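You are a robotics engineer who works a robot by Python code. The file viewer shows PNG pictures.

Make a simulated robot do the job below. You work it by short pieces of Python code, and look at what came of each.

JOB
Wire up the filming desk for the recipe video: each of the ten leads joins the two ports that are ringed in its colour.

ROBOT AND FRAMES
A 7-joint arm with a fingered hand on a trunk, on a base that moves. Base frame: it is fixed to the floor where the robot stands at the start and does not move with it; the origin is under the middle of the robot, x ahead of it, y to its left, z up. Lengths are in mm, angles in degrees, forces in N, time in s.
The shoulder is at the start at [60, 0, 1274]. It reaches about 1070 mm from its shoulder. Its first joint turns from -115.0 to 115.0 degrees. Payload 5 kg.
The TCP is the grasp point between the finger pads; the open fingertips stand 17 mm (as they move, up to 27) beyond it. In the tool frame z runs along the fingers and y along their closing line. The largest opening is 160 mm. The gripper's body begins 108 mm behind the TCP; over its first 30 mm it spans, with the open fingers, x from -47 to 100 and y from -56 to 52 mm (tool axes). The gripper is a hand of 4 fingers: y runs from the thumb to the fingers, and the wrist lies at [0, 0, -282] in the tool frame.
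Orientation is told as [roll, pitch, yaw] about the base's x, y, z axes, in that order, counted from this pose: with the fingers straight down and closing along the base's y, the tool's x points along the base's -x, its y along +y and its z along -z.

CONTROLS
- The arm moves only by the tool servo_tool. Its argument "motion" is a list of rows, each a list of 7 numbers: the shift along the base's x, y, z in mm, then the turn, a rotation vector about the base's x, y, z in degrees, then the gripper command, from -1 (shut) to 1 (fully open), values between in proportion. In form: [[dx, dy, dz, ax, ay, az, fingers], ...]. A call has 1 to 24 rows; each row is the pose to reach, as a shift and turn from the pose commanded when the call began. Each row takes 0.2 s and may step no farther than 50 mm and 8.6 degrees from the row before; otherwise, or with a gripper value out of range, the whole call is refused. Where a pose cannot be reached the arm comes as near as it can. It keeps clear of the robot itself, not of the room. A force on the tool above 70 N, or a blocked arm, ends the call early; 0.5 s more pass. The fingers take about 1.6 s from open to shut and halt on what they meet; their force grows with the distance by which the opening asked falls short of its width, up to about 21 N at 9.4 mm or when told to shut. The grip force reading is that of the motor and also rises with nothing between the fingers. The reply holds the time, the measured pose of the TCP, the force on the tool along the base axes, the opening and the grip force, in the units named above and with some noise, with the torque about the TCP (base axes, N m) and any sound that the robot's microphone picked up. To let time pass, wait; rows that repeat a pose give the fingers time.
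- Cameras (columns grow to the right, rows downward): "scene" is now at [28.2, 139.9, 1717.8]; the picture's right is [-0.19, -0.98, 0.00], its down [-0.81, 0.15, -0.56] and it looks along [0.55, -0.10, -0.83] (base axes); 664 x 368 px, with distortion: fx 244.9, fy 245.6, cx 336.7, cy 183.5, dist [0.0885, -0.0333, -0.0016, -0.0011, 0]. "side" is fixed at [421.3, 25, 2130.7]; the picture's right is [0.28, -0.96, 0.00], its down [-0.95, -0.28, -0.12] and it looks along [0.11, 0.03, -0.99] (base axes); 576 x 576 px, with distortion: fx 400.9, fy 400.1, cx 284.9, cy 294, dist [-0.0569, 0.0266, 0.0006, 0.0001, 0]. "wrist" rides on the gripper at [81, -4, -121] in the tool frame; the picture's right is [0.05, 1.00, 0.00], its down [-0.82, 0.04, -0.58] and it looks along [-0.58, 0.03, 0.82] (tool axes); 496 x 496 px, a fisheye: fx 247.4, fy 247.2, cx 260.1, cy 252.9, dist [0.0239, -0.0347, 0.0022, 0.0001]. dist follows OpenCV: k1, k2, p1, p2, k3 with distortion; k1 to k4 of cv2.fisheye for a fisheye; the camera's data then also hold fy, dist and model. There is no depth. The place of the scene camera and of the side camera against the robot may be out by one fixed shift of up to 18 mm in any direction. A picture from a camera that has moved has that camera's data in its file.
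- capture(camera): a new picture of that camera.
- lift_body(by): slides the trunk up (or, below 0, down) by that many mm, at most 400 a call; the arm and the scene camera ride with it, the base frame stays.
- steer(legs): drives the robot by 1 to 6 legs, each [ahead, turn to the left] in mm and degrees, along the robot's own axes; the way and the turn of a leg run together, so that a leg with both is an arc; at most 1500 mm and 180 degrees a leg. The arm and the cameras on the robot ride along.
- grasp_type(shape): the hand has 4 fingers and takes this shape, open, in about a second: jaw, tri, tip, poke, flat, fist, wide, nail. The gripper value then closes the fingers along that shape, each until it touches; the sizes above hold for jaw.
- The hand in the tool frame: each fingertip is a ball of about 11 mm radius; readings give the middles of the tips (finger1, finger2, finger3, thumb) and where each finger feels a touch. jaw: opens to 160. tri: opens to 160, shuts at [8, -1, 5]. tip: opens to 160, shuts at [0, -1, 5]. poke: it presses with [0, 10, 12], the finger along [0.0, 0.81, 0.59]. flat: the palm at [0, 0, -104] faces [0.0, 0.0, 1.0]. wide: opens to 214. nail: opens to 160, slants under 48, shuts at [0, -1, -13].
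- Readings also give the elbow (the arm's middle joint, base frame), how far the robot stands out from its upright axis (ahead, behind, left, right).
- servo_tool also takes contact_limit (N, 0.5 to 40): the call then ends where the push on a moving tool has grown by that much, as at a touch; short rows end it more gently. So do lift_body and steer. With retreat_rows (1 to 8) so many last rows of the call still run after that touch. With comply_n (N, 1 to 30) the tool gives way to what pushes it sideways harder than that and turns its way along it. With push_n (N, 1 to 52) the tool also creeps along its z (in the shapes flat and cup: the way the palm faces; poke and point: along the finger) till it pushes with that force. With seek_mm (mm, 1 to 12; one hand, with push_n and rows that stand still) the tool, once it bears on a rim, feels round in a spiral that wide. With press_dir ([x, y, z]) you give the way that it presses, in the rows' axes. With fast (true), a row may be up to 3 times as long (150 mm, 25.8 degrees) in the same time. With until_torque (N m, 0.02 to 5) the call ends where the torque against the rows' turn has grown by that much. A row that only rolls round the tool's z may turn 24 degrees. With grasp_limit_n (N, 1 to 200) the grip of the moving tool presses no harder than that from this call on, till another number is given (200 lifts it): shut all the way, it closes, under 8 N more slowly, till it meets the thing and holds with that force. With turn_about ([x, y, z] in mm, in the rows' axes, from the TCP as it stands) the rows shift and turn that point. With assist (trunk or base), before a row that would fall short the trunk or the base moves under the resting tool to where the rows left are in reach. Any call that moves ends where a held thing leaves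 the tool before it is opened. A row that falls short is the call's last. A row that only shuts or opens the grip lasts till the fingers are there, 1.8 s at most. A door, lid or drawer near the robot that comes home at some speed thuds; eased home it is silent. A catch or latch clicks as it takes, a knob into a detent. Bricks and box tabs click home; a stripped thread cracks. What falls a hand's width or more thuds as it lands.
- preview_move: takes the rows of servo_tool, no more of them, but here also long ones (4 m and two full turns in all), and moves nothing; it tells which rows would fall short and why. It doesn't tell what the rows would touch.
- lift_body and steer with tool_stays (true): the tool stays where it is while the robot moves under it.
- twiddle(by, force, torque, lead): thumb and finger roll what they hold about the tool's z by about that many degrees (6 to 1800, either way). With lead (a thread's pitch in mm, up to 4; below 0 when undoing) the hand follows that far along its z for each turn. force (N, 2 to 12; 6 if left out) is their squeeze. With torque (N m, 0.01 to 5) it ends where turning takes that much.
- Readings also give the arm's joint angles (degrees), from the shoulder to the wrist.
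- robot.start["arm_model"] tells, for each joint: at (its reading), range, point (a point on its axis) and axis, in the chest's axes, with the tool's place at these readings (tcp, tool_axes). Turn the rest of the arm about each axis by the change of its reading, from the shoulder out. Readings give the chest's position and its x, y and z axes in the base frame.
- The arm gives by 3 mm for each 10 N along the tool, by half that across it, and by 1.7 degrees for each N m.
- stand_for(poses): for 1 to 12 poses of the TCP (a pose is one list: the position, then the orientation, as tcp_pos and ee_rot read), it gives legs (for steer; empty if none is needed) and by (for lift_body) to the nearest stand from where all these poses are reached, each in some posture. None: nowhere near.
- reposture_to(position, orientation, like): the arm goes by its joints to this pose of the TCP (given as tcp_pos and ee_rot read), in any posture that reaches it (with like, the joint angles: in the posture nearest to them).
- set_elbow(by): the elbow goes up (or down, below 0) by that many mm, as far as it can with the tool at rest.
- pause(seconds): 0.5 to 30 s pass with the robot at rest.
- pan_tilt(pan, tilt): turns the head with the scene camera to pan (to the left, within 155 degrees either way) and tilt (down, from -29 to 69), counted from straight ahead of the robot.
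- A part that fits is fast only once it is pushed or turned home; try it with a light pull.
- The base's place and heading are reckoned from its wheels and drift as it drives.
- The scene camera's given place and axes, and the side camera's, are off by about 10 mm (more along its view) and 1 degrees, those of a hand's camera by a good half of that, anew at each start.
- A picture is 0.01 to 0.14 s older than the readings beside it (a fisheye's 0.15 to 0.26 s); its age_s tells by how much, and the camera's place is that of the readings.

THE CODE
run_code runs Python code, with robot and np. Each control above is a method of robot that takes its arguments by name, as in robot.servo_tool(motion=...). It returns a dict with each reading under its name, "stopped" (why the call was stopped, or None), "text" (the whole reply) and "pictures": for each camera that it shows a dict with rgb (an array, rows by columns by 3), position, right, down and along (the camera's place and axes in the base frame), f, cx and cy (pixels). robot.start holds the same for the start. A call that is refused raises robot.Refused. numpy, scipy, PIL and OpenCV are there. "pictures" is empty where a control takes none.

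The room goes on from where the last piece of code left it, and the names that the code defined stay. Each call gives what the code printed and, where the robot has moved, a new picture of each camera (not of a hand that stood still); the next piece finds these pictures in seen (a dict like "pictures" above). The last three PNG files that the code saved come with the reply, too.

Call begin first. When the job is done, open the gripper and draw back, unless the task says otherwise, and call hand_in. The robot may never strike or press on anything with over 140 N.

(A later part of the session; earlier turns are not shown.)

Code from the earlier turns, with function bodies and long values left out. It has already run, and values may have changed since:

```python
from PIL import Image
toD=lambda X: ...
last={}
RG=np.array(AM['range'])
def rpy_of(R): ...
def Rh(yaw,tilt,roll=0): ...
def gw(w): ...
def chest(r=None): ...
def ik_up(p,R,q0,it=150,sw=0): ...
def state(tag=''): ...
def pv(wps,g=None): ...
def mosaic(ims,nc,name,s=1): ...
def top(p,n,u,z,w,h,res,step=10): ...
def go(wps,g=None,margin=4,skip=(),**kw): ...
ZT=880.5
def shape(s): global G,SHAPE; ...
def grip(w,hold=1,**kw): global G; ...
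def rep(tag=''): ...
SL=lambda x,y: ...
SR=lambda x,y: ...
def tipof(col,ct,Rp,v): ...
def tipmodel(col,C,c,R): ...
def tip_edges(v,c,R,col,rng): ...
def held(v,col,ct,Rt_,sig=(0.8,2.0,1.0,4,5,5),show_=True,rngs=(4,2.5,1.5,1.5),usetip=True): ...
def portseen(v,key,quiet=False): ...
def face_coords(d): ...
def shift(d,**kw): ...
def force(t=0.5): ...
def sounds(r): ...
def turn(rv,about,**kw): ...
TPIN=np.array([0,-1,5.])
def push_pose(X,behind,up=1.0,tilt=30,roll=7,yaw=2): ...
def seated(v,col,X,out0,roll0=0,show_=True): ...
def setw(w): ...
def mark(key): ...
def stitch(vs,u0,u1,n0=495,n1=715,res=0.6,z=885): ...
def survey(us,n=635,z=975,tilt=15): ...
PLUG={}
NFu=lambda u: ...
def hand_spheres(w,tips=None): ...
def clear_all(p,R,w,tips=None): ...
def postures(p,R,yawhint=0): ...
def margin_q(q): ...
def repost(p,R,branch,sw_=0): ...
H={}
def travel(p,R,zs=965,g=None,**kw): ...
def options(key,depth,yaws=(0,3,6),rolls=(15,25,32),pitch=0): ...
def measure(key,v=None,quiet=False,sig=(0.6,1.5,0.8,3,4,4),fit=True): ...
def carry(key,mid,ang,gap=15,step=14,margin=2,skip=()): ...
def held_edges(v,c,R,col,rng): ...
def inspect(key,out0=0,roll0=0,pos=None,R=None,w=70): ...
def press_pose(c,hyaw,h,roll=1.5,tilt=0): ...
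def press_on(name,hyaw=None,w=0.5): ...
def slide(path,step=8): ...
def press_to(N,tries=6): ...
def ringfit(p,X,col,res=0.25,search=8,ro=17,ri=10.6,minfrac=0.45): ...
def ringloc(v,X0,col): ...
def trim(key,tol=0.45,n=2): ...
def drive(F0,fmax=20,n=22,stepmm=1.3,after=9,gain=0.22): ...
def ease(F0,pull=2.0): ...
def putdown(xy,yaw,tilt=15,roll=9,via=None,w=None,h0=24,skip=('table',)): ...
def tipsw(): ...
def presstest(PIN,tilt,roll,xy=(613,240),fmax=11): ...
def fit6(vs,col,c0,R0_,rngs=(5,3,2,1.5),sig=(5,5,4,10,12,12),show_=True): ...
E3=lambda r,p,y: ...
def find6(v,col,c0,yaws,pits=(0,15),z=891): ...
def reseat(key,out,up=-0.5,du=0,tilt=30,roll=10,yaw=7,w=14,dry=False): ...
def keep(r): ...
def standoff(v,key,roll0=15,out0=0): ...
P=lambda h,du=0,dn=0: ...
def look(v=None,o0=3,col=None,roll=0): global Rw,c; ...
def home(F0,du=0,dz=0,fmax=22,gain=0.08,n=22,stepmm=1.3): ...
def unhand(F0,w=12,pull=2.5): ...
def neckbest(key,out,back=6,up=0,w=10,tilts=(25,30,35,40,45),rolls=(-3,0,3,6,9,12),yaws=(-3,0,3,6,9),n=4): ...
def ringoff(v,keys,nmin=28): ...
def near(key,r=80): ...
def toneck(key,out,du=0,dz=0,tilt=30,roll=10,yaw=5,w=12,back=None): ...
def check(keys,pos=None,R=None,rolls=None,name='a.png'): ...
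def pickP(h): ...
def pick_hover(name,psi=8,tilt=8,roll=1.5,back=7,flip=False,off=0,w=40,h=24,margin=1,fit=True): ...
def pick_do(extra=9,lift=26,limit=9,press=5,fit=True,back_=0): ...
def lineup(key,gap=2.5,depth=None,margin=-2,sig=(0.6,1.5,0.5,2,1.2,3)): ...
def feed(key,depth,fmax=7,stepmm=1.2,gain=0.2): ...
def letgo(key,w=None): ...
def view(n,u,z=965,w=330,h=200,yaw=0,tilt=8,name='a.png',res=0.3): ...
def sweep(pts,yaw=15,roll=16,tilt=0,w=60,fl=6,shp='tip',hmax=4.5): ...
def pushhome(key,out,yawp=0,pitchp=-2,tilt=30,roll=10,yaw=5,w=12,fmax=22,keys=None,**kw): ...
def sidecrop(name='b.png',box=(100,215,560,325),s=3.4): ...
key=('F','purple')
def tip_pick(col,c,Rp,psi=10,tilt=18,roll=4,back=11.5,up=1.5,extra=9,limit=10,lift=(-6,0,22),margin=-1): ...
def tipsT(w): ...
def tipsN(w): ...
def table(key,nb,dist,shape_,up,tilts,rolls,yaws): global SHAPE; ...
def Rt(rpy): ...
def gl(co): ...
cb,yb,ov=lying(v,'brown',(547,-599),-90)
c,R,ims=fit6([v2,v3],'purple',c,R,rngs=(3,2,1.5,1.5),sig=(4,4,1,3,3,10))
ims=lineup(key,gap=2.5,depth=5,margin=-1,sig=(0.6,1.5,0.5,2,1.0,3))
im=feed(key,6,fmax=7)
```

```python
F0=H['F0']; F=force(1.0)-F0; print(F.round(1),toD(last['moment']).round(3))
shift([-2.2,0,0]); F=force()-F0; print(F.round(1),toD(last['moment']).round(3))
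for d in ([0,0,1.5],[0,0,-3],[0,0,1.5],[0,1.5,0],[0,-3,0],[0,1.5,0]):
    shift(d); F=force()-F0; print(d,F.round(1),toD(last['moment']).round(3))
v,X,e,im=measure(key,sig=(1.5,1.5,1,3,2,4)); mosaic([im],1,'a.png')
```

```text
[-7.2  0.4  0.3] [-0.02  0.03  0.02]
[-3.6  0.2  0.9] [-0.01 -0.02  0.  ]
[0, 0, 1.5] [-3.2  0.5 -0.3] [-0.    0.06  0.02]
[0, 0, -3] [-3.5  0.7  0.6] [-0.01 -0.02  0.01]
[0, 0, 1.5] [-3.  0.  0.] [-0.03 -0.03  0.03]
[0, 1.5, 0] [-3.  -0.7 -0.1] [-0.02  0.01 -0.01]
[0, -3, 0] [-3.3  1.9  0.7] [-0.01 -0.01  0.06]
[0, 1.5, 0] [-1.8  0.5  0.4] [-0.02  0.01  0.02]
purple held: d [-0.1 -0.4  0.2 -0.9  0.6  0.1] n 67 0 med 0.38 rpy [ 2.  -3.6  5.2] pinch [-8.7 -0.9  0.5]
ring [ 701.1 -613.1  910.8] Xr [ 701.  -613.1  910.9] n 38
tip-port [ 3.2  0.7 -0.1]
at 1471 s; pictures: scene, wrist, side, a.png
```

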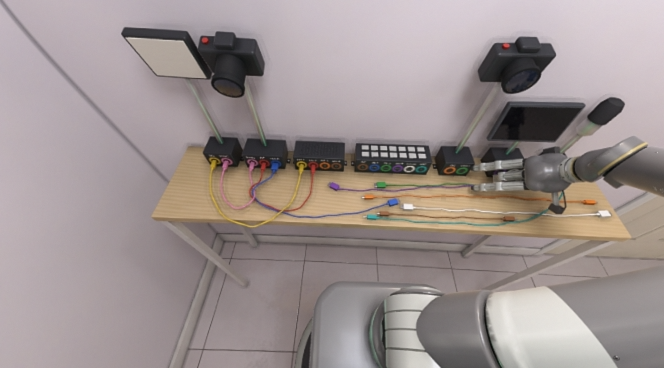

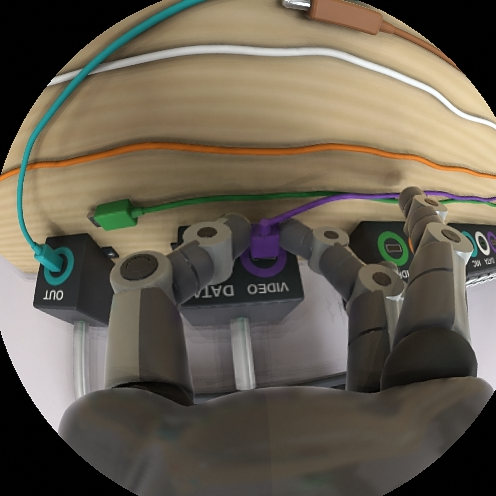

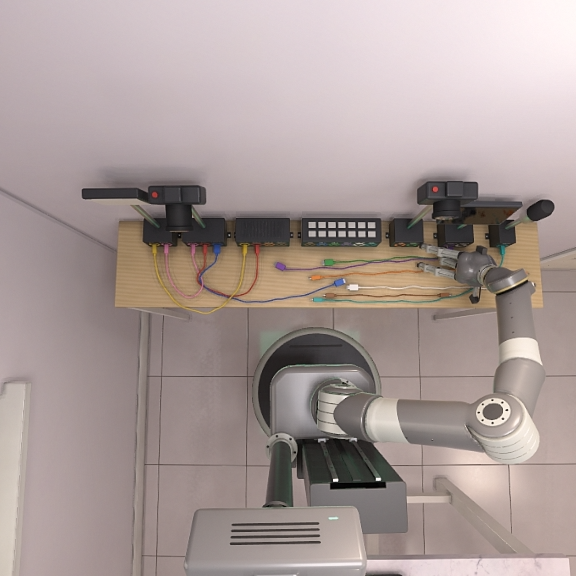

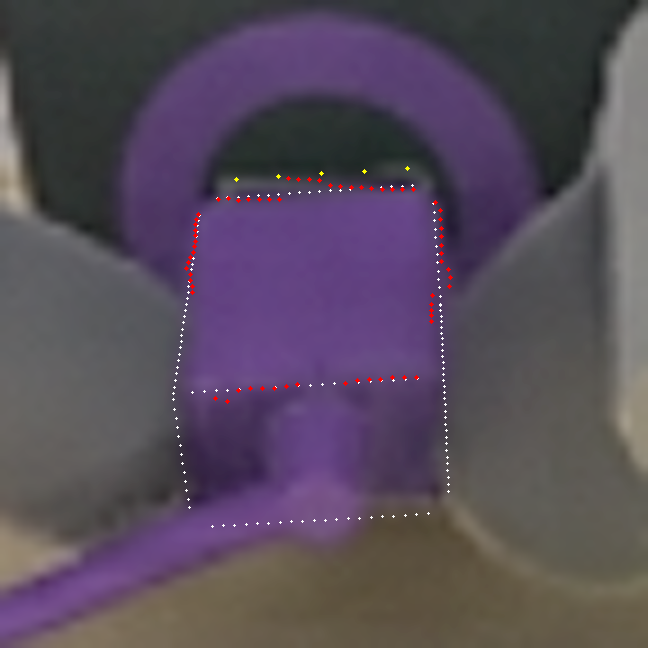

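```python
grip(0,hold=1,grasp_limit_n=16); print(last['finger_force'],last['grip_width'])
ok=home(F0,du=-0.6,dz=0,fmax=12,n=9); print(ok)
v,X,e,im=measure(key,sig=(1.5,1.5,1,3,2,4)); mosaic([im],1,'a.png'); rep(); print(toD(last['moment']).round(3))
```

```text
16.0 13.7
0.3:(-4.5,0.5,0.3) -0.4:(-6.4,1.4,0.3) -0.2:(-7.6,0.8,0.5) 2.5:(-9.7,0.8,0.3)23T 1.9:(-11.7,0.8,0.5)23T 2.4:(-14.1,-0.1,-0.7)23T
False
purple held: d [-0.   0.8  0.1  1.2 -0.4 -1. ] n 67 0 med 0.24 rpy [ 3.2 -3.8  4.6] pinch [-8.7 -1.4  0.4]
ring [ 701.1 -612.4  910.1] Xr [ 700.  -612.6  910.7] n 34
tip-port [5.9 0.4 0.3]
 p [ 672.8 -616.7  914.3] rpy [  8.7 -28.7   0.3] F [-14.3   0.   -0.1] w 14.2 f 16.3 q [  93   38   50  107  -12   41 -154]
   tips [[30.3, 94.1, 5.2], [0.0, 17.6, 7.0], [-30.2, 95.1, 3.9], [-0.3, -19.1, 4.3]]
   f2 at [-0.9, 9.5, 6.1] rel [-0.9 -8.1 -0.9] world [ 675.7 -606.4  910.7]
   f3 at [-38.0, 94.5, 7.8] rel [-7.8 -0.6  3.9] world [ 702.4 -521.9  938.3]
   th at [0.9, -8.8, 4.0] rel [ 1.2 10.3 -0.3] world [ 674.6 -624.8  909.2]
[-0.01 -0.02  0.31]
at 1478 s; pictures: scene, wrist, side, a.png
```

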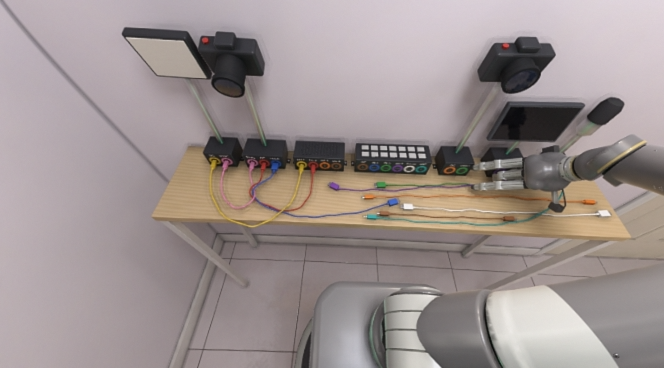

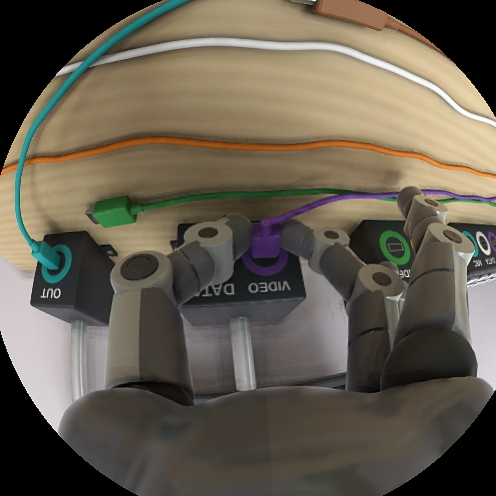

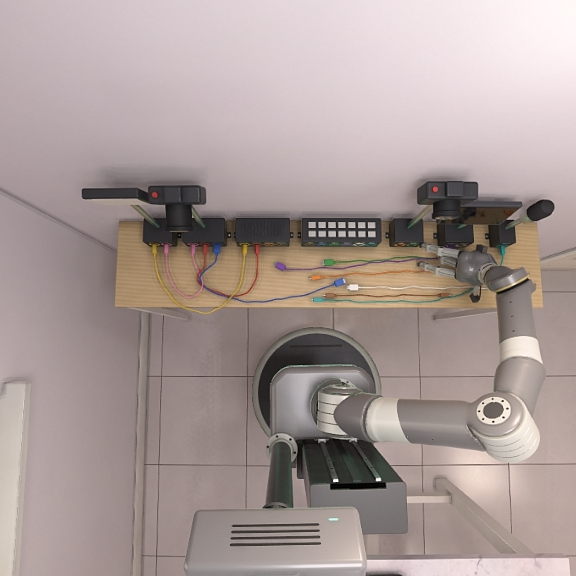

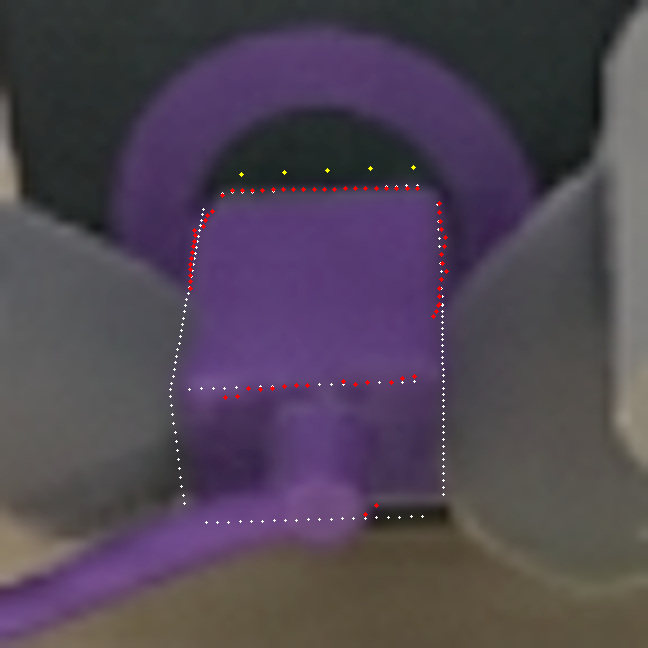

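```python
shift([-3,0,0]); turn([0,0,4.5],np.array([0,-1,5.5]),astep=1.5); F=force()-F0; print(F.round(1),toD(last['moment']).round(3)); grip(0,hold=1,grasp_limit_n=200)
ok=home(F0,fmax=22,n=14); print(ok)
v,X,e,im=measure(key,sig=(1.5,1.5,1,3,2,4)); mosaic([im],1,'a.png'); rep(); print(toD(last['moment']).round(3))
```

```text
[-6.2 -1.5  0.7] [-0.04  0.03 -0.05]
   >> heard: snap
0.2:(-9.0,-2.0,-0.1) 0.9:(-11.7,-1.7,-0.2) 1.4:(-14.0,-1.4,-0.1) 2.3:(-15.1,-1.4,-0.2) 1.8:(-17.1,-1.0,-0.2) 2.1:(-19.1,-0.7,-0.5) 4.9:(-17.8,0.9,-1.0)* 5.1:(-19.4,1.1,-0.4)23T 5.1:(-22.0,2.3,-0.6)23T
True
purple held: d [-0.5  0.7 -0.5  0.1  0.3  0.2] n 44 0 med 0.13 rpy [ 3.7 -3.2  8.9] pinch [-9.  -0.8  2.7]
ring [ 701.1 -613.5  909.8] Xr [ 700.2 -613.8  910.3] n 27
tip-port [10.1  2.7 -0.3]
 p [ 678.1 -619.1  914. ] rpy [  9.2 -28.3   4.3] F [-21.7   2.3  -0.5] w 14.5 f 21.3 q [  92   40   50  104  -14   45 -158]
   tips [[30.3, 94.1, 5.2], [-0.2, 18.1, 5.2], [-29.8, 94.2, 4.3], [-0.1, -16.8, 2.3]]
   f2 at [-0.1, 10.5, 4.4] rel [ 0.1 -7.6 -0.8] world [ 678.6 -607.9  911.7]
   f3 at [-38.9, 93.7, 8.2] rel [-9.1 -0.5  3.9] world [ 701.9 -523.2  938.5]
   th at [-0.1, -7.7, 3.7] rel [0.  9.1 1.4] world [ 681.  -625.9  909.7]
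[0.02 0.04 0.15]
at 1490 s; pictures: scene, wrist, side, a.png
```

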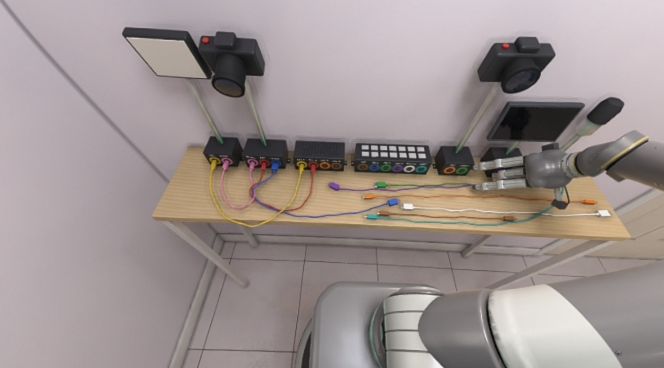

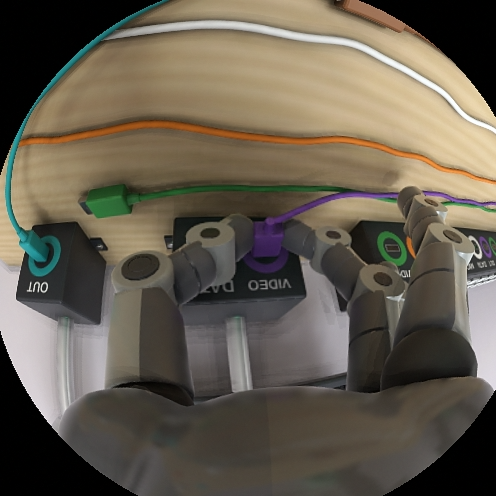

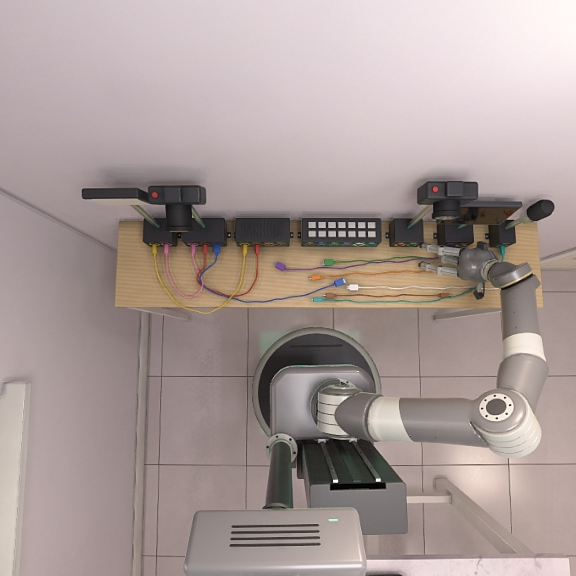

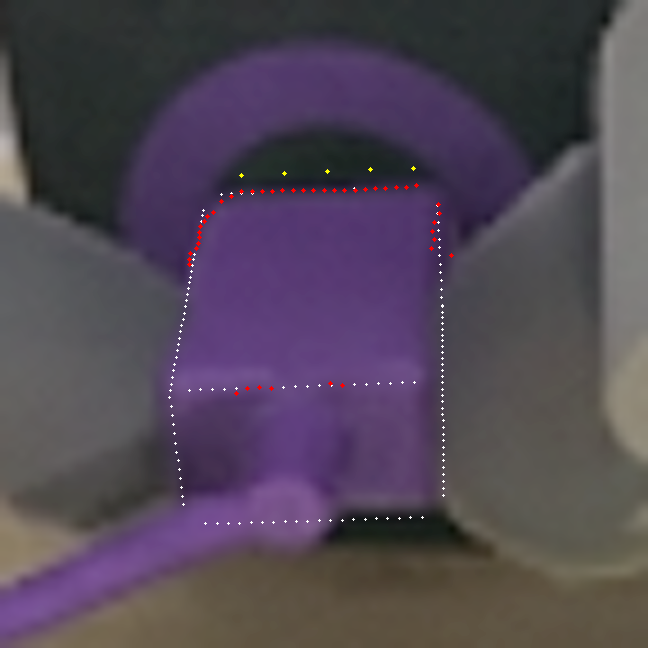

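```python
ease(F0); letgo(key,w=26); mark(key); v=check([key]); sidecrop('b.png')
```

```text
pull 0.0:-3.8 -0.2:-1.0 -0.4:1.5 -0.5:4.5
off p [ 656.7 -620.4  946.8] rpy [  9.1 -28.6   4.1] F [-0.1 -0.1  0.7] w 25.4 f 0.1 q [  98   36   54  106  -13   49 -160]
('F', 'purple') ring [ 701.1 -612.8  911.1] [ 699.3 -612.9  912.6] 44  purple stands off 0.7 roll,pitch,yaw [-6.2 -0.3  3.6] dy,dz [-0.1 -0. ] n 125
at 1503 s; pictures: scene, wrist, side, a.png, b.png
```

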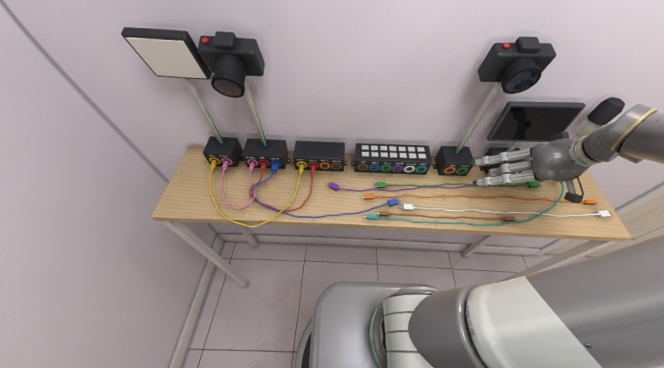

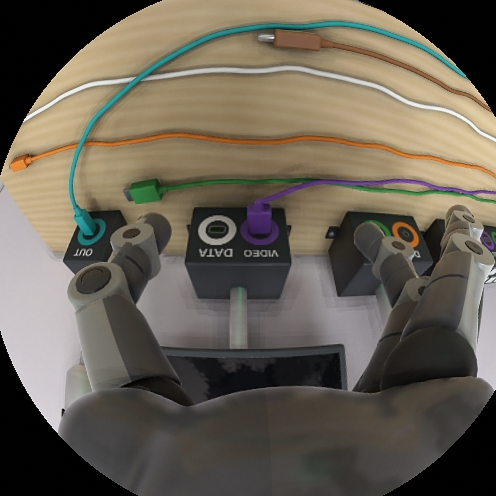

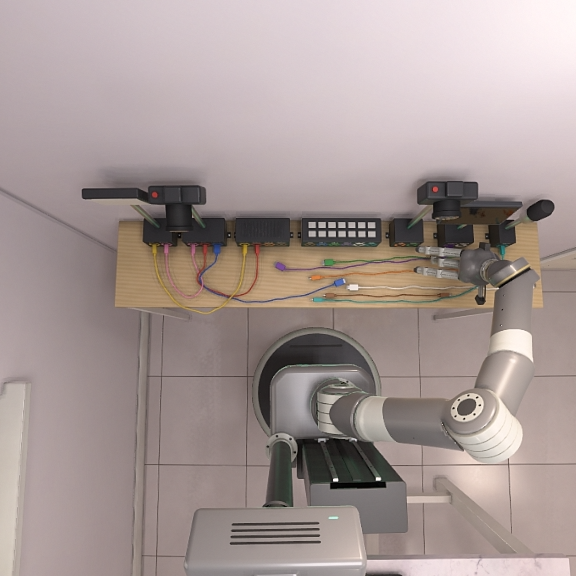

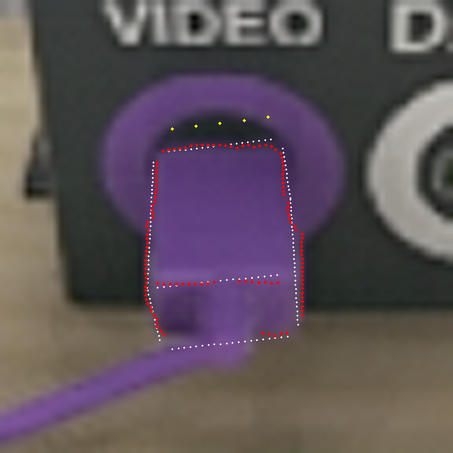

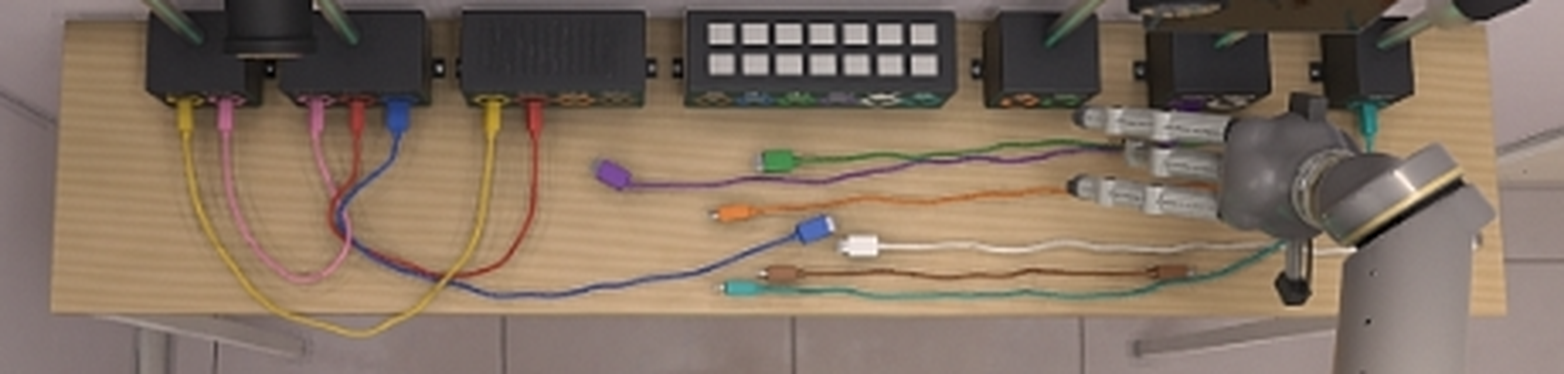

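```python
go([((630,-560,975),Rh(0,12,3))],margin=2)
vs=survey([-480,-380,-280,-180,-80],n=625,z=975,tilt=10); state()
Image.fromarray(stitch(vs,-560,20,res=0.4)).save('a.png')
for n_,u_ in((573,-314),(600,-300),(535,-201),(560,-400)):
    for y in (-90,-45,45,60,90):
        R=Rh(y,28,5); p=np.array([n_,u_,ZT+18])-R@TPIN
        os_=sorted(postures(p,R),key=lambda o:-margin_q(o[2]))
        b={}
        for o in os_: b.setdefault(o[1],o)
        print((n_,u_),y,[(o[0],o[1],round(margin_q(o[2])),o[2].round(0).astype(int).tolist()) for o in b.values()])
```

```text
p [626.5 -79.4 971.7] rpy [ -0.2 -10.2   0.1] F [-0.3 -0.   0.2] w 129.5 f 0.0 q [ 81  -9 102 127  -6  49 -86]
(573, -314) -90 [(-50, 1, 28, [-58, 10, -50, 142, -48, 43, 27]), (50, -1, 22, [38, 10, 50, 142, 142, -55, -112])]
(573, -314) -45 [(0, 1, 12, [-1, -6, 0, 156, -75, 20, 15]), (-25, -1, 11, [-26, -7, -25, 156, 113, -23, -151])]
(573, -314) 45 [(-50, -1, 27, [-12, 9, -50, 142, -113, -55, -20]), (25, 1, 25, [60, 7, 25, 142, 30, 47, 142])]
(573, -314) 60 [(-50, -1, 33, [-12, 15, -50, 136, -113, -65, -27]), (-50, 1, 33, [-12, 15, -50, 136, 31, 65, 117])]
(573, -314) 90 [(-50, 1, 43, [-14, 25, -50, 126, 18, 81, 93]), (-50, -1, 43, [-14, 25, -50, 126, -116, -80, -41])]
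(600, -300) -90 [(50, 1, 33, [35, 15, 50, 137, -71, 60, 40]), (50, -1, 22, [35, 15, 50, 137, 142, -60, -108])]
(600, -300) -45 [(0, 1, 16, [-4, -2, 0, 152, -74, 22, 16]), (-25, -1, 16, [-29, -2, -25, 152, 116, -23, -152])]
(600, -300) 45 [(-50, -1, 30, [-16, 12, -50, 140, -110, -55, -18]), (-25, 1, 27, [7, 9, -25, 140, 38, 50, 138])]
(600, -300) 60 [(-50, -1, 36, [-15, 18, -50, 134, -110, -66, -25]), (-50, 1, 36, [-15, 18, -50, 134, 34, 66, 119])]
(600, -300) 90 [(-50, -1, 45, [-16, 27, -50, 123, -112, -82, -38]), (-50, 1, 45, [-16, 27, -50, 123, 20, 82, 94])]
(535, -201) -90 [(-50, 1, 29, [-79, 11, -50, 141, -41, 53, 36]), (50, -1, 10, [16, 11, 50, 141, 154, -64, -97])]
(535, -201) -45 [(0, 1, 11, [-31, -7, 0, 157, -67, 36, 28]), (0, -1, 11, [-31, -7, 0, 157, 131, -36, -134])]
(535, -201) 45 [(0, 1, 13, [18, -5, 0, 155, 45, 39, 148]), (0, -1, 13, [18, -5, 0, 155, -115, -39, -12])]
(535, -201) 60 [(0, 1, 18, [20, 0, 0, 150, 35, 47, 138]), (0, -1, 18, [19, 0, 0, 150, -120, -47, -17])]
(535, -201) 90 [(50, 1, 30, [64, 12, 50, 139, 8, 55, 134]), (-50, -1, 30, [-31, 12, -50, 139, -120, -67, -33])]
(560, -400) -90 [(50, 1, 24, [54, 6, 50, 145, -70, 46, 32]), (-25, -1, 23, [-19, 5, -25, 145, 140, -39, -133])]
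(560, -400) -45 [(0, 1, 12, [21, -6, 0, 156, -74, 8, 1]), (-50, -1, 8, [-31, -9, -50, 156, 102, -16, -164])]
(560, -400) 45 [(-50, -1, 35, [2, 17, -50, 135, -111, -66, -26]), (-50, 1, 35, [2, 17, -50, 135, 33, 66, 118])]
(560, -400) 60 [(-50, -1, 40, [1, 22, -50, 129, -112, -75, -33]), (-50, 1, 40, [1, 22, -50, 129, 26, 75, 105])]
(560, -400) 90 [(-50, 1, 48, [-2, 30, -50, 119, 13, 87, 82]), (-50, -1, 48, [-2, 30, -50, 119, -116, -87, -47])]
at 1512 s; pictures: scene, wrist, side, a.png
```

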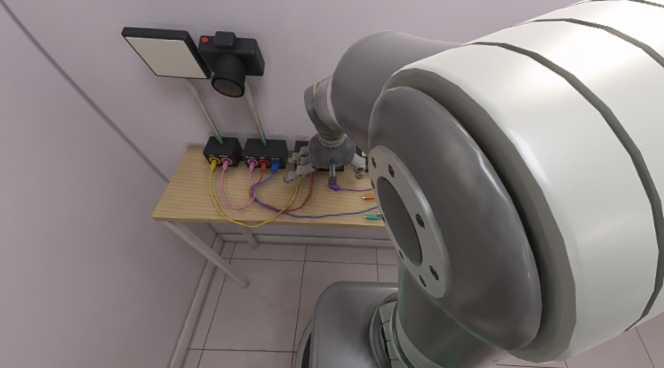

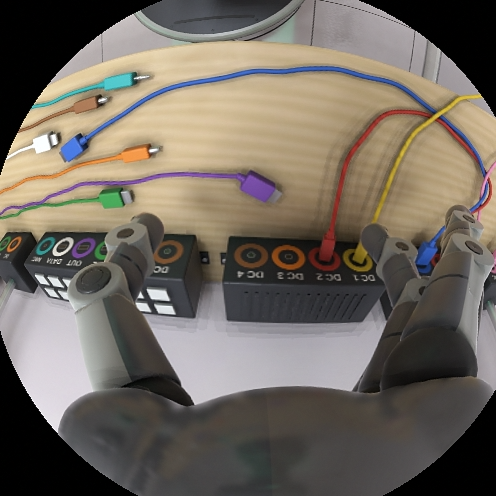

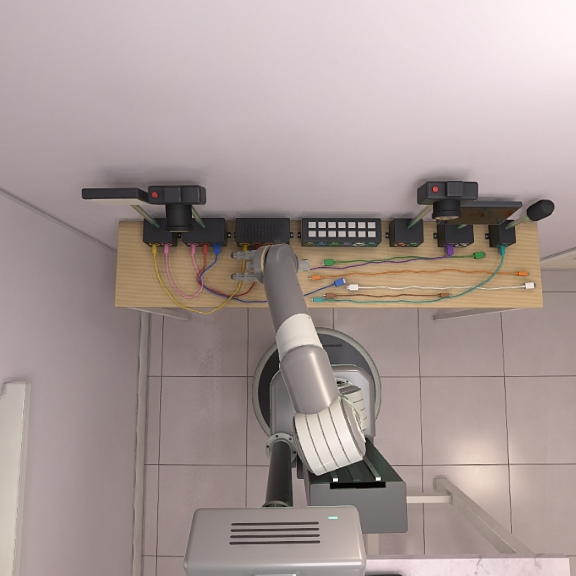

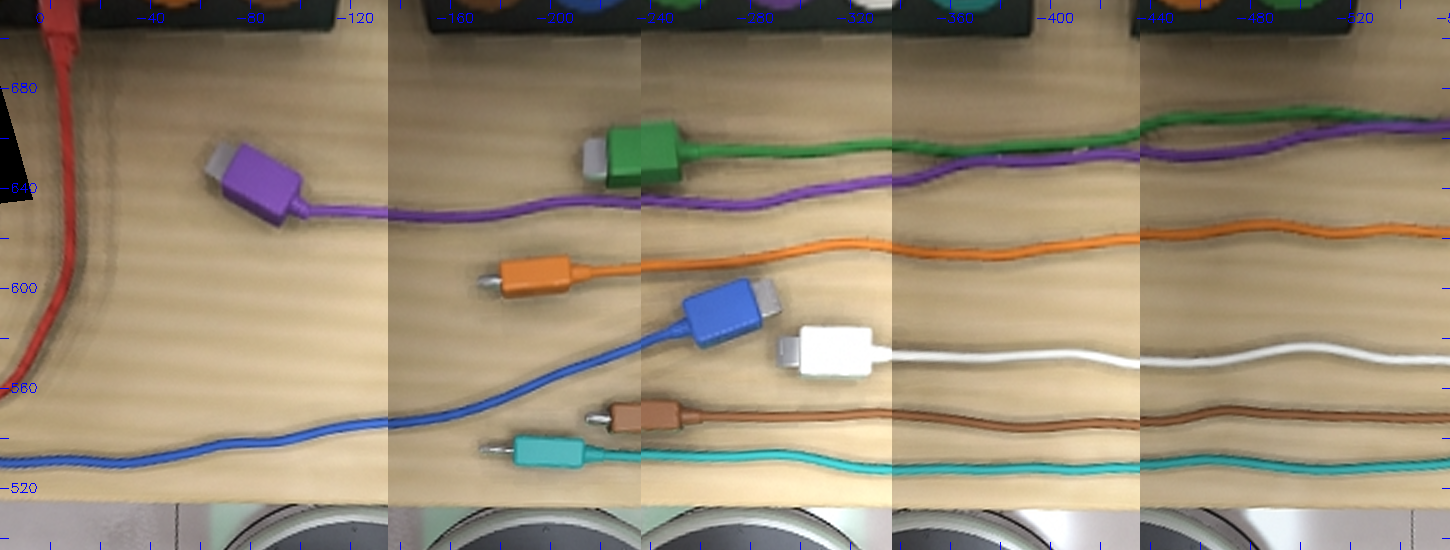

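```python
print(RG)
def showp(tag,p,R):
    print(tag)
    for o in postures(p,R): print('   ',o[0],o[1],round(margin_q(o[2])),o[2].round(0).astype(int).tolist())
showp('pick',np.array([604,-201,880.]),Rh(100,8,1.5))
showp('mid',np.array([610,-120,940.]),Rh(45,8,5))
showp('C orange',np.array([680,-45,897.]),Rh(5,10,33))
showp('D tip',np.array([672,-255,913.]),Rh(3,29,9))
```

```text
[[-112.  112.]
 [ -18.  155.]
 [-147.  147.]
 [   2.  147.]
 [-164.  164.]
 [-164.  164.]
 [-172.  172.]]
pick
    -50 1 36 [-45, 18, -50, 131, 18, 52, 129]
    -50 -1 29 [-46, 18, -50, 131, -135, -52, -23]
    -25 1 31 [-23, 14, -25, 131, 8, 48, 141]
    -25 -1 17 [-23, 14, -25, 131, -147, -48, -14]
    0 1 23 [0, 12, 0, 131, 0, 46, 149]
    0 -1 8 [0, 12, 0, 131, -156, -46, -7]
    25 1 15 [23, 14, 25, 131, -9, 45, 157]
    25 -1 -1 [23, 14, 25, 131, -165, -45, 1]
    50 1 3 [46, 18, 50, 131, -22, 46, 169]
    50 -1 -14 [46, 18, 50, 131, -178, -46, 13]
mid
    -50 1 19 [-59, 7, -50, 130, 7, 51, -153]
    -50 -1 17 [-59, 7, -50, 130, -147, -51, 54]
    -25 1 23 [-35, 5, -25, 130, 3, 50, -149]
    -25 -1 13 [-35, 5, -25, 130, -151, -50, 57]
    0 1 22 [-11, 4, 0, 130, 0, 49, -146]
    0 -1 10 [-11, 4, 0, 130, -154, -49, 60]
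    25 1 23 [13, 5, 25, 130, -3, 49, -143]
    25 -1 7 [13, 5, 25, 130, -157, -49, 63]
    50 1 25 [37, 7, 50, 130, -7, 48, -138]
    50 -1 2 [37, 6, 50, 130, -162, -48, 67]
C orange
    -50 1 3 [-48, 29, -50, 126, 57, 68, -169]
    -50 -1 47 [-48, 29, -50, 126, -86, -68, 48]
    -25 1 12 [-27, 22, -25, 126, 52, 55, -160]
    -25 -1 40 [-27, 22, -25, 126, -99, -55, 49]
    0 1 19 [-5, 20, 0, 126, 46, 46, -153]
    0 -1 38 [-5, 20, 0, 126, -110, -46, 52]
    25 1 30 [18, 22, 25, 126, 37, 39, -142]
    25 -1 40 [18, 22, 25, 126, -123, -39, 58]
    50 1 46 [39, 29, 50, 126, 18, 31, -122]
    50 -1 17 [39, 29, 50, 126, -147, -31, 74]
D tip
    -50 1 -6 [-36, 7, -50, 143, 68, 25, 178]
    -50 -1 25 [-36, 7, -50, 143, -99, -25, 11]
    -25 1 -6 [-12, 5, -25, 143, 65, 22, -178]
    -25 -1 23 [-12, 5, -25, 143, -104, -22, 13]
    0 1 -4 [13, 4, 0, 143, 63, 20, -176]
    0 -1 22 [13, 4, 0, 143, -107, -20, 14]
    25 1 0 [37, 5, 25, 143, 60, 18, -172]
    25 -1 23 [37, 5, 25, 143, -111, -18, 17]
    50 1 6 [61, 7, 50, 143, 54, 15, -166]
    50 -1 22 [61, 7, 50, 143, -118, -15, 22]
at 1512 s; pictures: none, as the robot has not moved
```

```python
go([((560,-150,1060),Rh(10,8,0))],g=gw(100),margin=5)
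repost(np.array([540,-190,1060.]),Rh(70,8,0),-1,sw_=-50)
PLUG['orange L']=(np.array([604,-194,886.3]),93.); PLUG['green L']=(np.array([653,-237,886.5]),92.); PLUG['purple L']=(np.array([641,-84,886.5]),60.)
shape('nail'); setw(40)
v,ov=pick_hover('orange L',psi=12,tilt=8,roll=1.5,back=8); mosaic([ov],1,'a.png'); Image.fromarray(top(v,605,-200,884,150,130,0.2,10)).save('b.png')
```

```text
Traceback (most recent call last):
  File "code218", line 2, in <module>
    repost(np.array([540,-190,1060.]),Rh(70,8,0),-1,sw_=-50)
    ~~~~~~^^^^^^^^^^^^^^^^^^^^^^^^^^^^^^^^^^^^^^^^^^^^^^^^^^
  File "code63", line 4, in repost
    r=keep(robot.reposture_to(position=[float(x) for x in toB(p)],orientation=[float(x) for x in rpy_of(RD@R)],like=[float(x) for x in o[2]])); sounds(r)
           ~~~~~~~~~~~~~~~~~~^^^^^^^^^^^^^^^^^^^^^^^^^^^^^^^^^^^^^^^^^^^^^^^^^^^^^^^^^^^^^^^^^^^^^^^^^^^^^^^^^^^^^^^^^^^^^^^^^^^^^^^^^^^^^^^^
Refused: it found no way there; nothing moved
at 1515 s; pictures: scene, wrist, side
```

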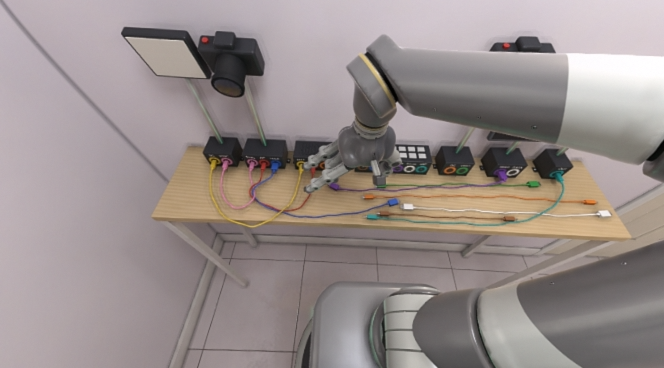

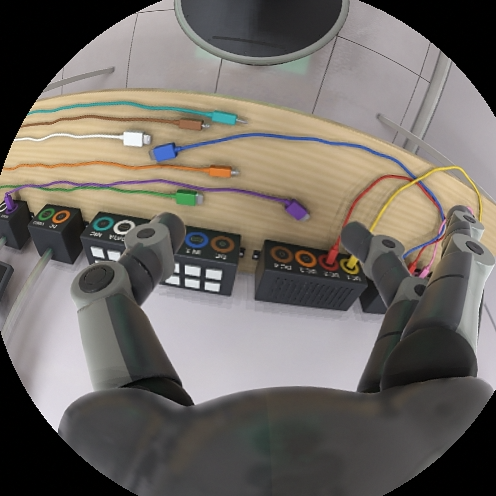

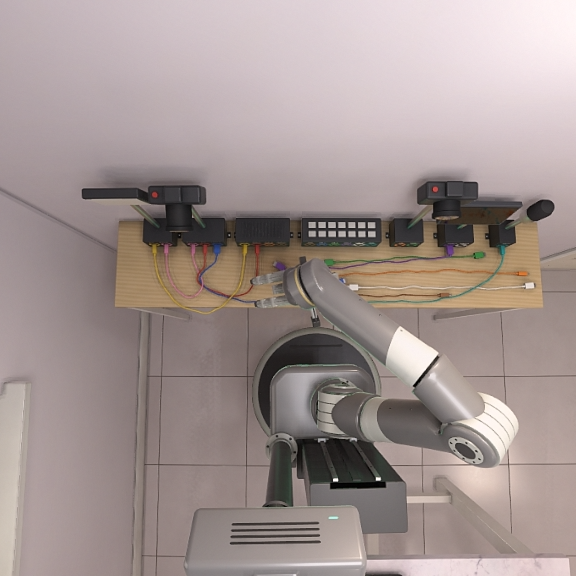

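```python
state()
def tryrepost(cands,branch):
    for p,R,s in cands:
        try:
            repost(np.array(p,float),R,branch,sw_=s); return True
        except robot.Refused as e: print('refused',p,rpy_of(R).round(0),s)
    return False
tryrepost([((560,-170,1060),Rh(y,8,r),s) for y,r in((10,20),(70,10),(100,0)) for s in(50,0,-50)],-1)
```

```text
p [ 560.2 -148.6 1059.2] rpy [-0.2 -8.   9.9] F [-0.  -0.1 -0.2] w 99.8 f 0.0 q [ 93  33 128 131 -55  79 -71]
refused (560, -170, 1060) [20. -8. 10.] 50
refused (560, -170, 1060) [20. -8. 10.] 0
refused (560, -170, 1060) [20. -8. 10.] -50
refused (560, -170, 1060) [10. -8. 70.] 50
refused (560, -170, 1060) [10. -8. 70.] 0
refused (560, -170, 1060) [10. -8. 70.] -50
refused (560, -170, 1060) [ -0.  -8. 100.] 50
refused (560, -170, 1060) [ -0.  -8. 100.] 0
refused (560, -170, 1060) [ -0.  -8. 100.] -50
at 1515 s; pictures: scene, wrist, side
```

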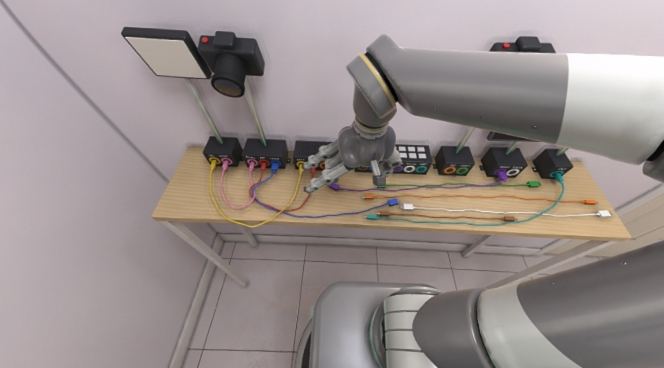

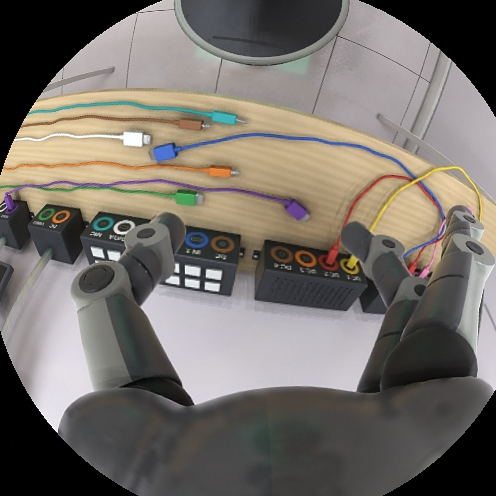

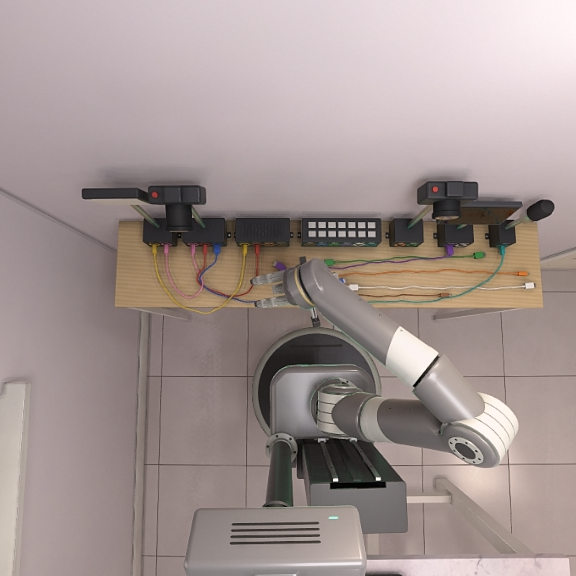

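```python
PLUG['orange L']=(np.array([604,-194,886.3]),93.); PLUG['green L']=(np.array([653,-237,886.5]),92.); PLUG['purple L']=(np.array([641,-84,886.5]),60.)
wp=[((570,-190,980),Rh(55,8,2)),((604,-201,910),Rh(105,8,1.5)),((604,-201,880),Rh(105,8,1.5))]
print(pv(wp))
print(pv(wp+[((604,-190,930),Rh(100,8,2)),((610,-100,940),Rh(45,8,5)),((650,-45,930),Rh(5,10,25)),((680,-45,897),Rh(5,10,33))]))
for s in(60,80,100,120,135):
    cp,cR=chest(); d=cR.T@(np.array([604,-201,880.])-cp); q,e=ik_up(d,cR.T@Rh(105,8,1.5),[60,30,s,120,-30,60,-160],sw=s); print(s,q.round(0),round(e,1))
```

```text
(15, 'every row is in reach')
(24, 'every row is in reach')
60 [  54.   23.   60.  131.  -31.   49. -188.] 0.0
80 [  67.   42.   80.  131.  -61.   61. -169.] 0.1
100 [  67.   85.  100.  131. -108.  108. -164.] 0.2
120 [ 126.  -23.  120.  131.   22.   56. -242.] 0.0
135 [ 139.  -17.  135.  131.   15.   52. -233.] 0.0
at 1515 s; pictures: scene, wrist, side
```

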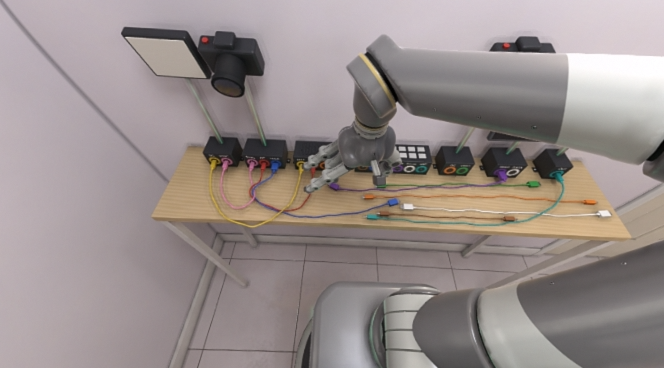

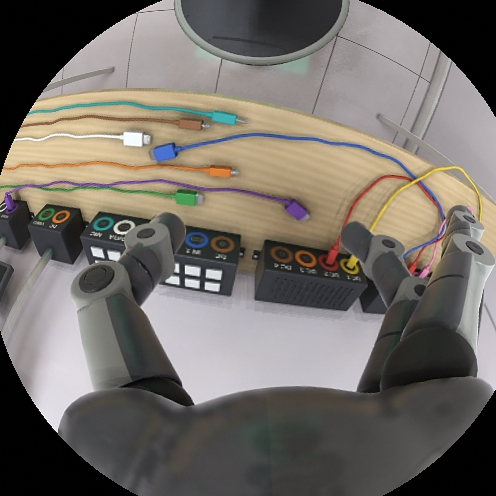

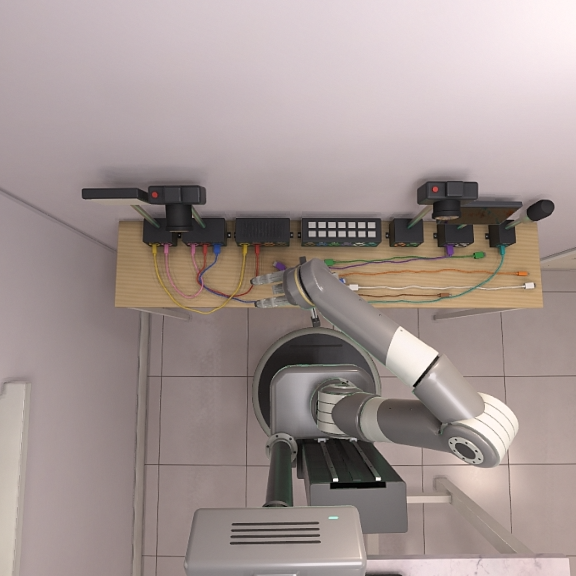

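```python
shape('nail'); setw(40)
go([((570,-190,985),Rh(55,8,2)),((595,-200,965),Rh(100,8,1.5))],margin=3,astep=5); print(toD(last['elbow']).round(0))
v,ov=pick_hover('orange L',psi=10,tilt=8,roll=1.5,back=8); mosaic([ov],1,'a.png'); Image.fromarray(top(v,605,-200,884,150,130,0.2,10)).save('b.png'); print(toD(last['elbow']).round(0))
```

```text
[ 346. -522. 1329.]
orange lying at [ 603.4 -197.4  886.4] yaw 95.3 cover 0.74 n 46 med 0.4
hover p [ 602.4 -199.6  900.6] rpy [  1.3  -7.8 103.2] F [ 0.2 -0.4  0.2] w 40.0 f 0.0 q [  70   54   90  130  -75   76 -162]
{}
[ 377. -527. 1309.]
at 1525 s; pictures: scene, wrist, side, a.png, b.png
```

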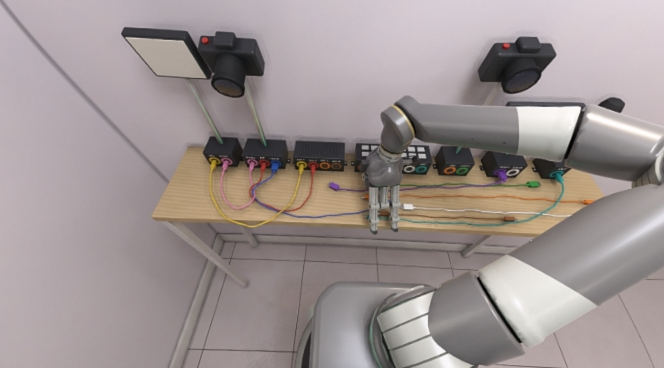

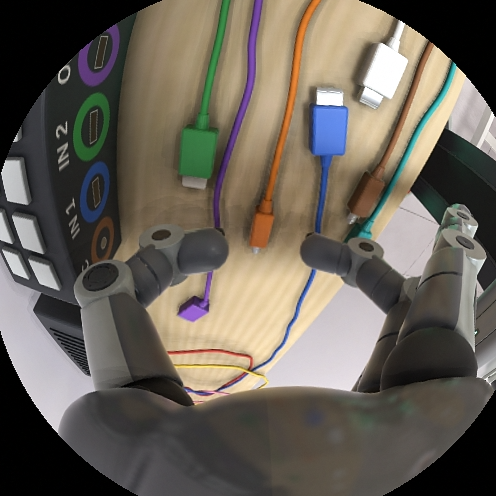

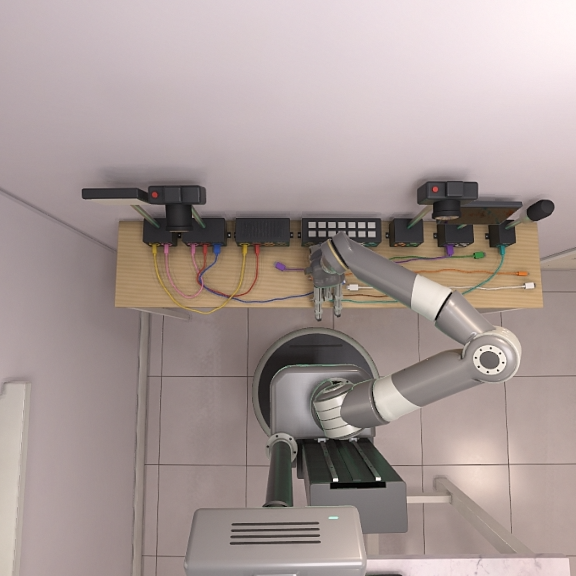

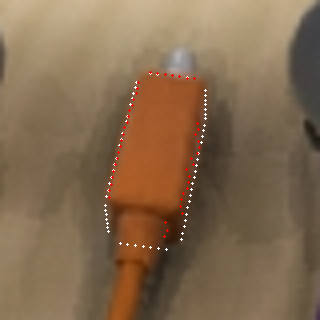

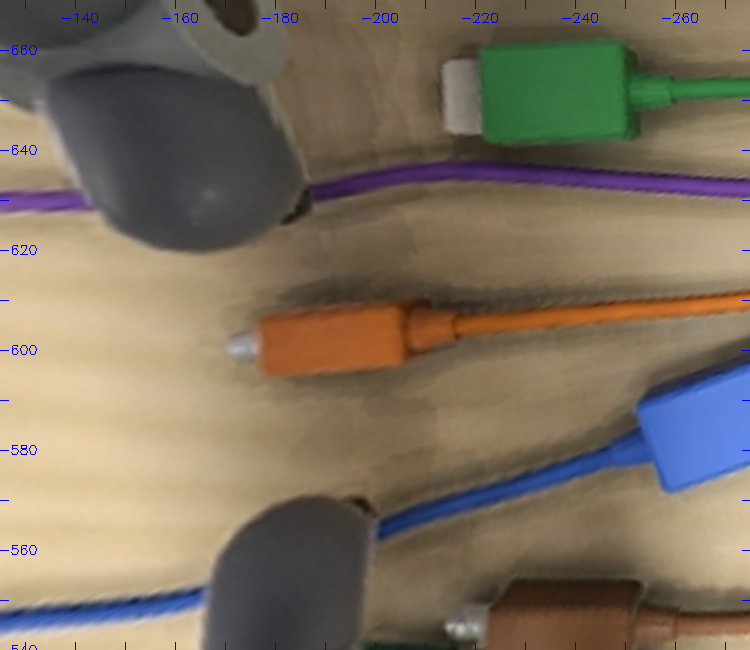

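```python
PLUG['orange L']=(np.array([603.4,-196.3,886.4]),95.)
ims=pick_do(extra=9,lift=30); mosaic(ims,len(ims),'a.png'); rep()
key=('C','orange'); options(key,9,yaws=(0,3),rolls=(25,30),pitch=-3)
```

```text
down: pinch height 11.6 off [-7.5 -1.   5.7]
lifted p [ 601.5 -201.9  907.1] rpy [  1.7  -8.  104.9] F [-0.4  0.2 -0.1] w 6.2 f 8.6 q [  71   54   91  130  -74   77 -166]
orange held: d [ 0.4  0.9 -0.3  1.8  2.2 -1.2] n 48 4 med 0.16 rpy [ 1.3  1.8 99.1] pinch [-8.4 -0.9  5.9]
skew 6.4
 p [ 601.5 -201.9  907.1] rpy [  1.7  -8.  104.9] F [-0.4  0.2 -0.1] w 6.2 f 8.6 q [  71   54   91  130  -74   77 -166]
   tips [[29.6, 105.6, -1.0], [0.2, 12.5, -11.2], [-29.3, 94.7, 3.2], [0.2, -18.3, -14.1]]
   f2 at [1.1, 4.4, -11.9] rel [ 0.9 -8.1 -0.7] world [ 598.3 -205.6  918.9]
   th at [-0.7, -8.3, -11.6] rel [-0.9 10.   2.5] world [ 610.1 -200.5  918.4]
roll 25 yaw 0 [ 25. -14.   1.] {('f3', 'C'): -6.9, ('f2', 'pCred'): 5.9, ('th', 'C'): 6.5, ('f2', 'rCred'): 9.6, ('th', 'table'): 10.3}
roll 25 yaw 3 [ 25. -14.   4.] {('f3', 'C'): -2.2, ('th', 'C'): 4.4, ('f2', 'pCred'): 7.3, ('th', 'table'): 10.3, ('f2', 'rCred'): 11.0}
roll 30 yaw 0 [ 31. -15.   0.] {('f3', 'C'): -0.8, ('th', 'C'): 6.4, ('th', 'table'): 6.8, ('f2', 'pCred'): 8.3}
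roll 30 yaw 3 [ 31. -15.   3.] {('f3', 'C'): 1.7, ('th', 'C'): 4.2, ('th', 'table'): 6.8, ('f2', 'pCred'): 9.7}
at 1536 s; pictures: scene, wrist, side, a.png
```

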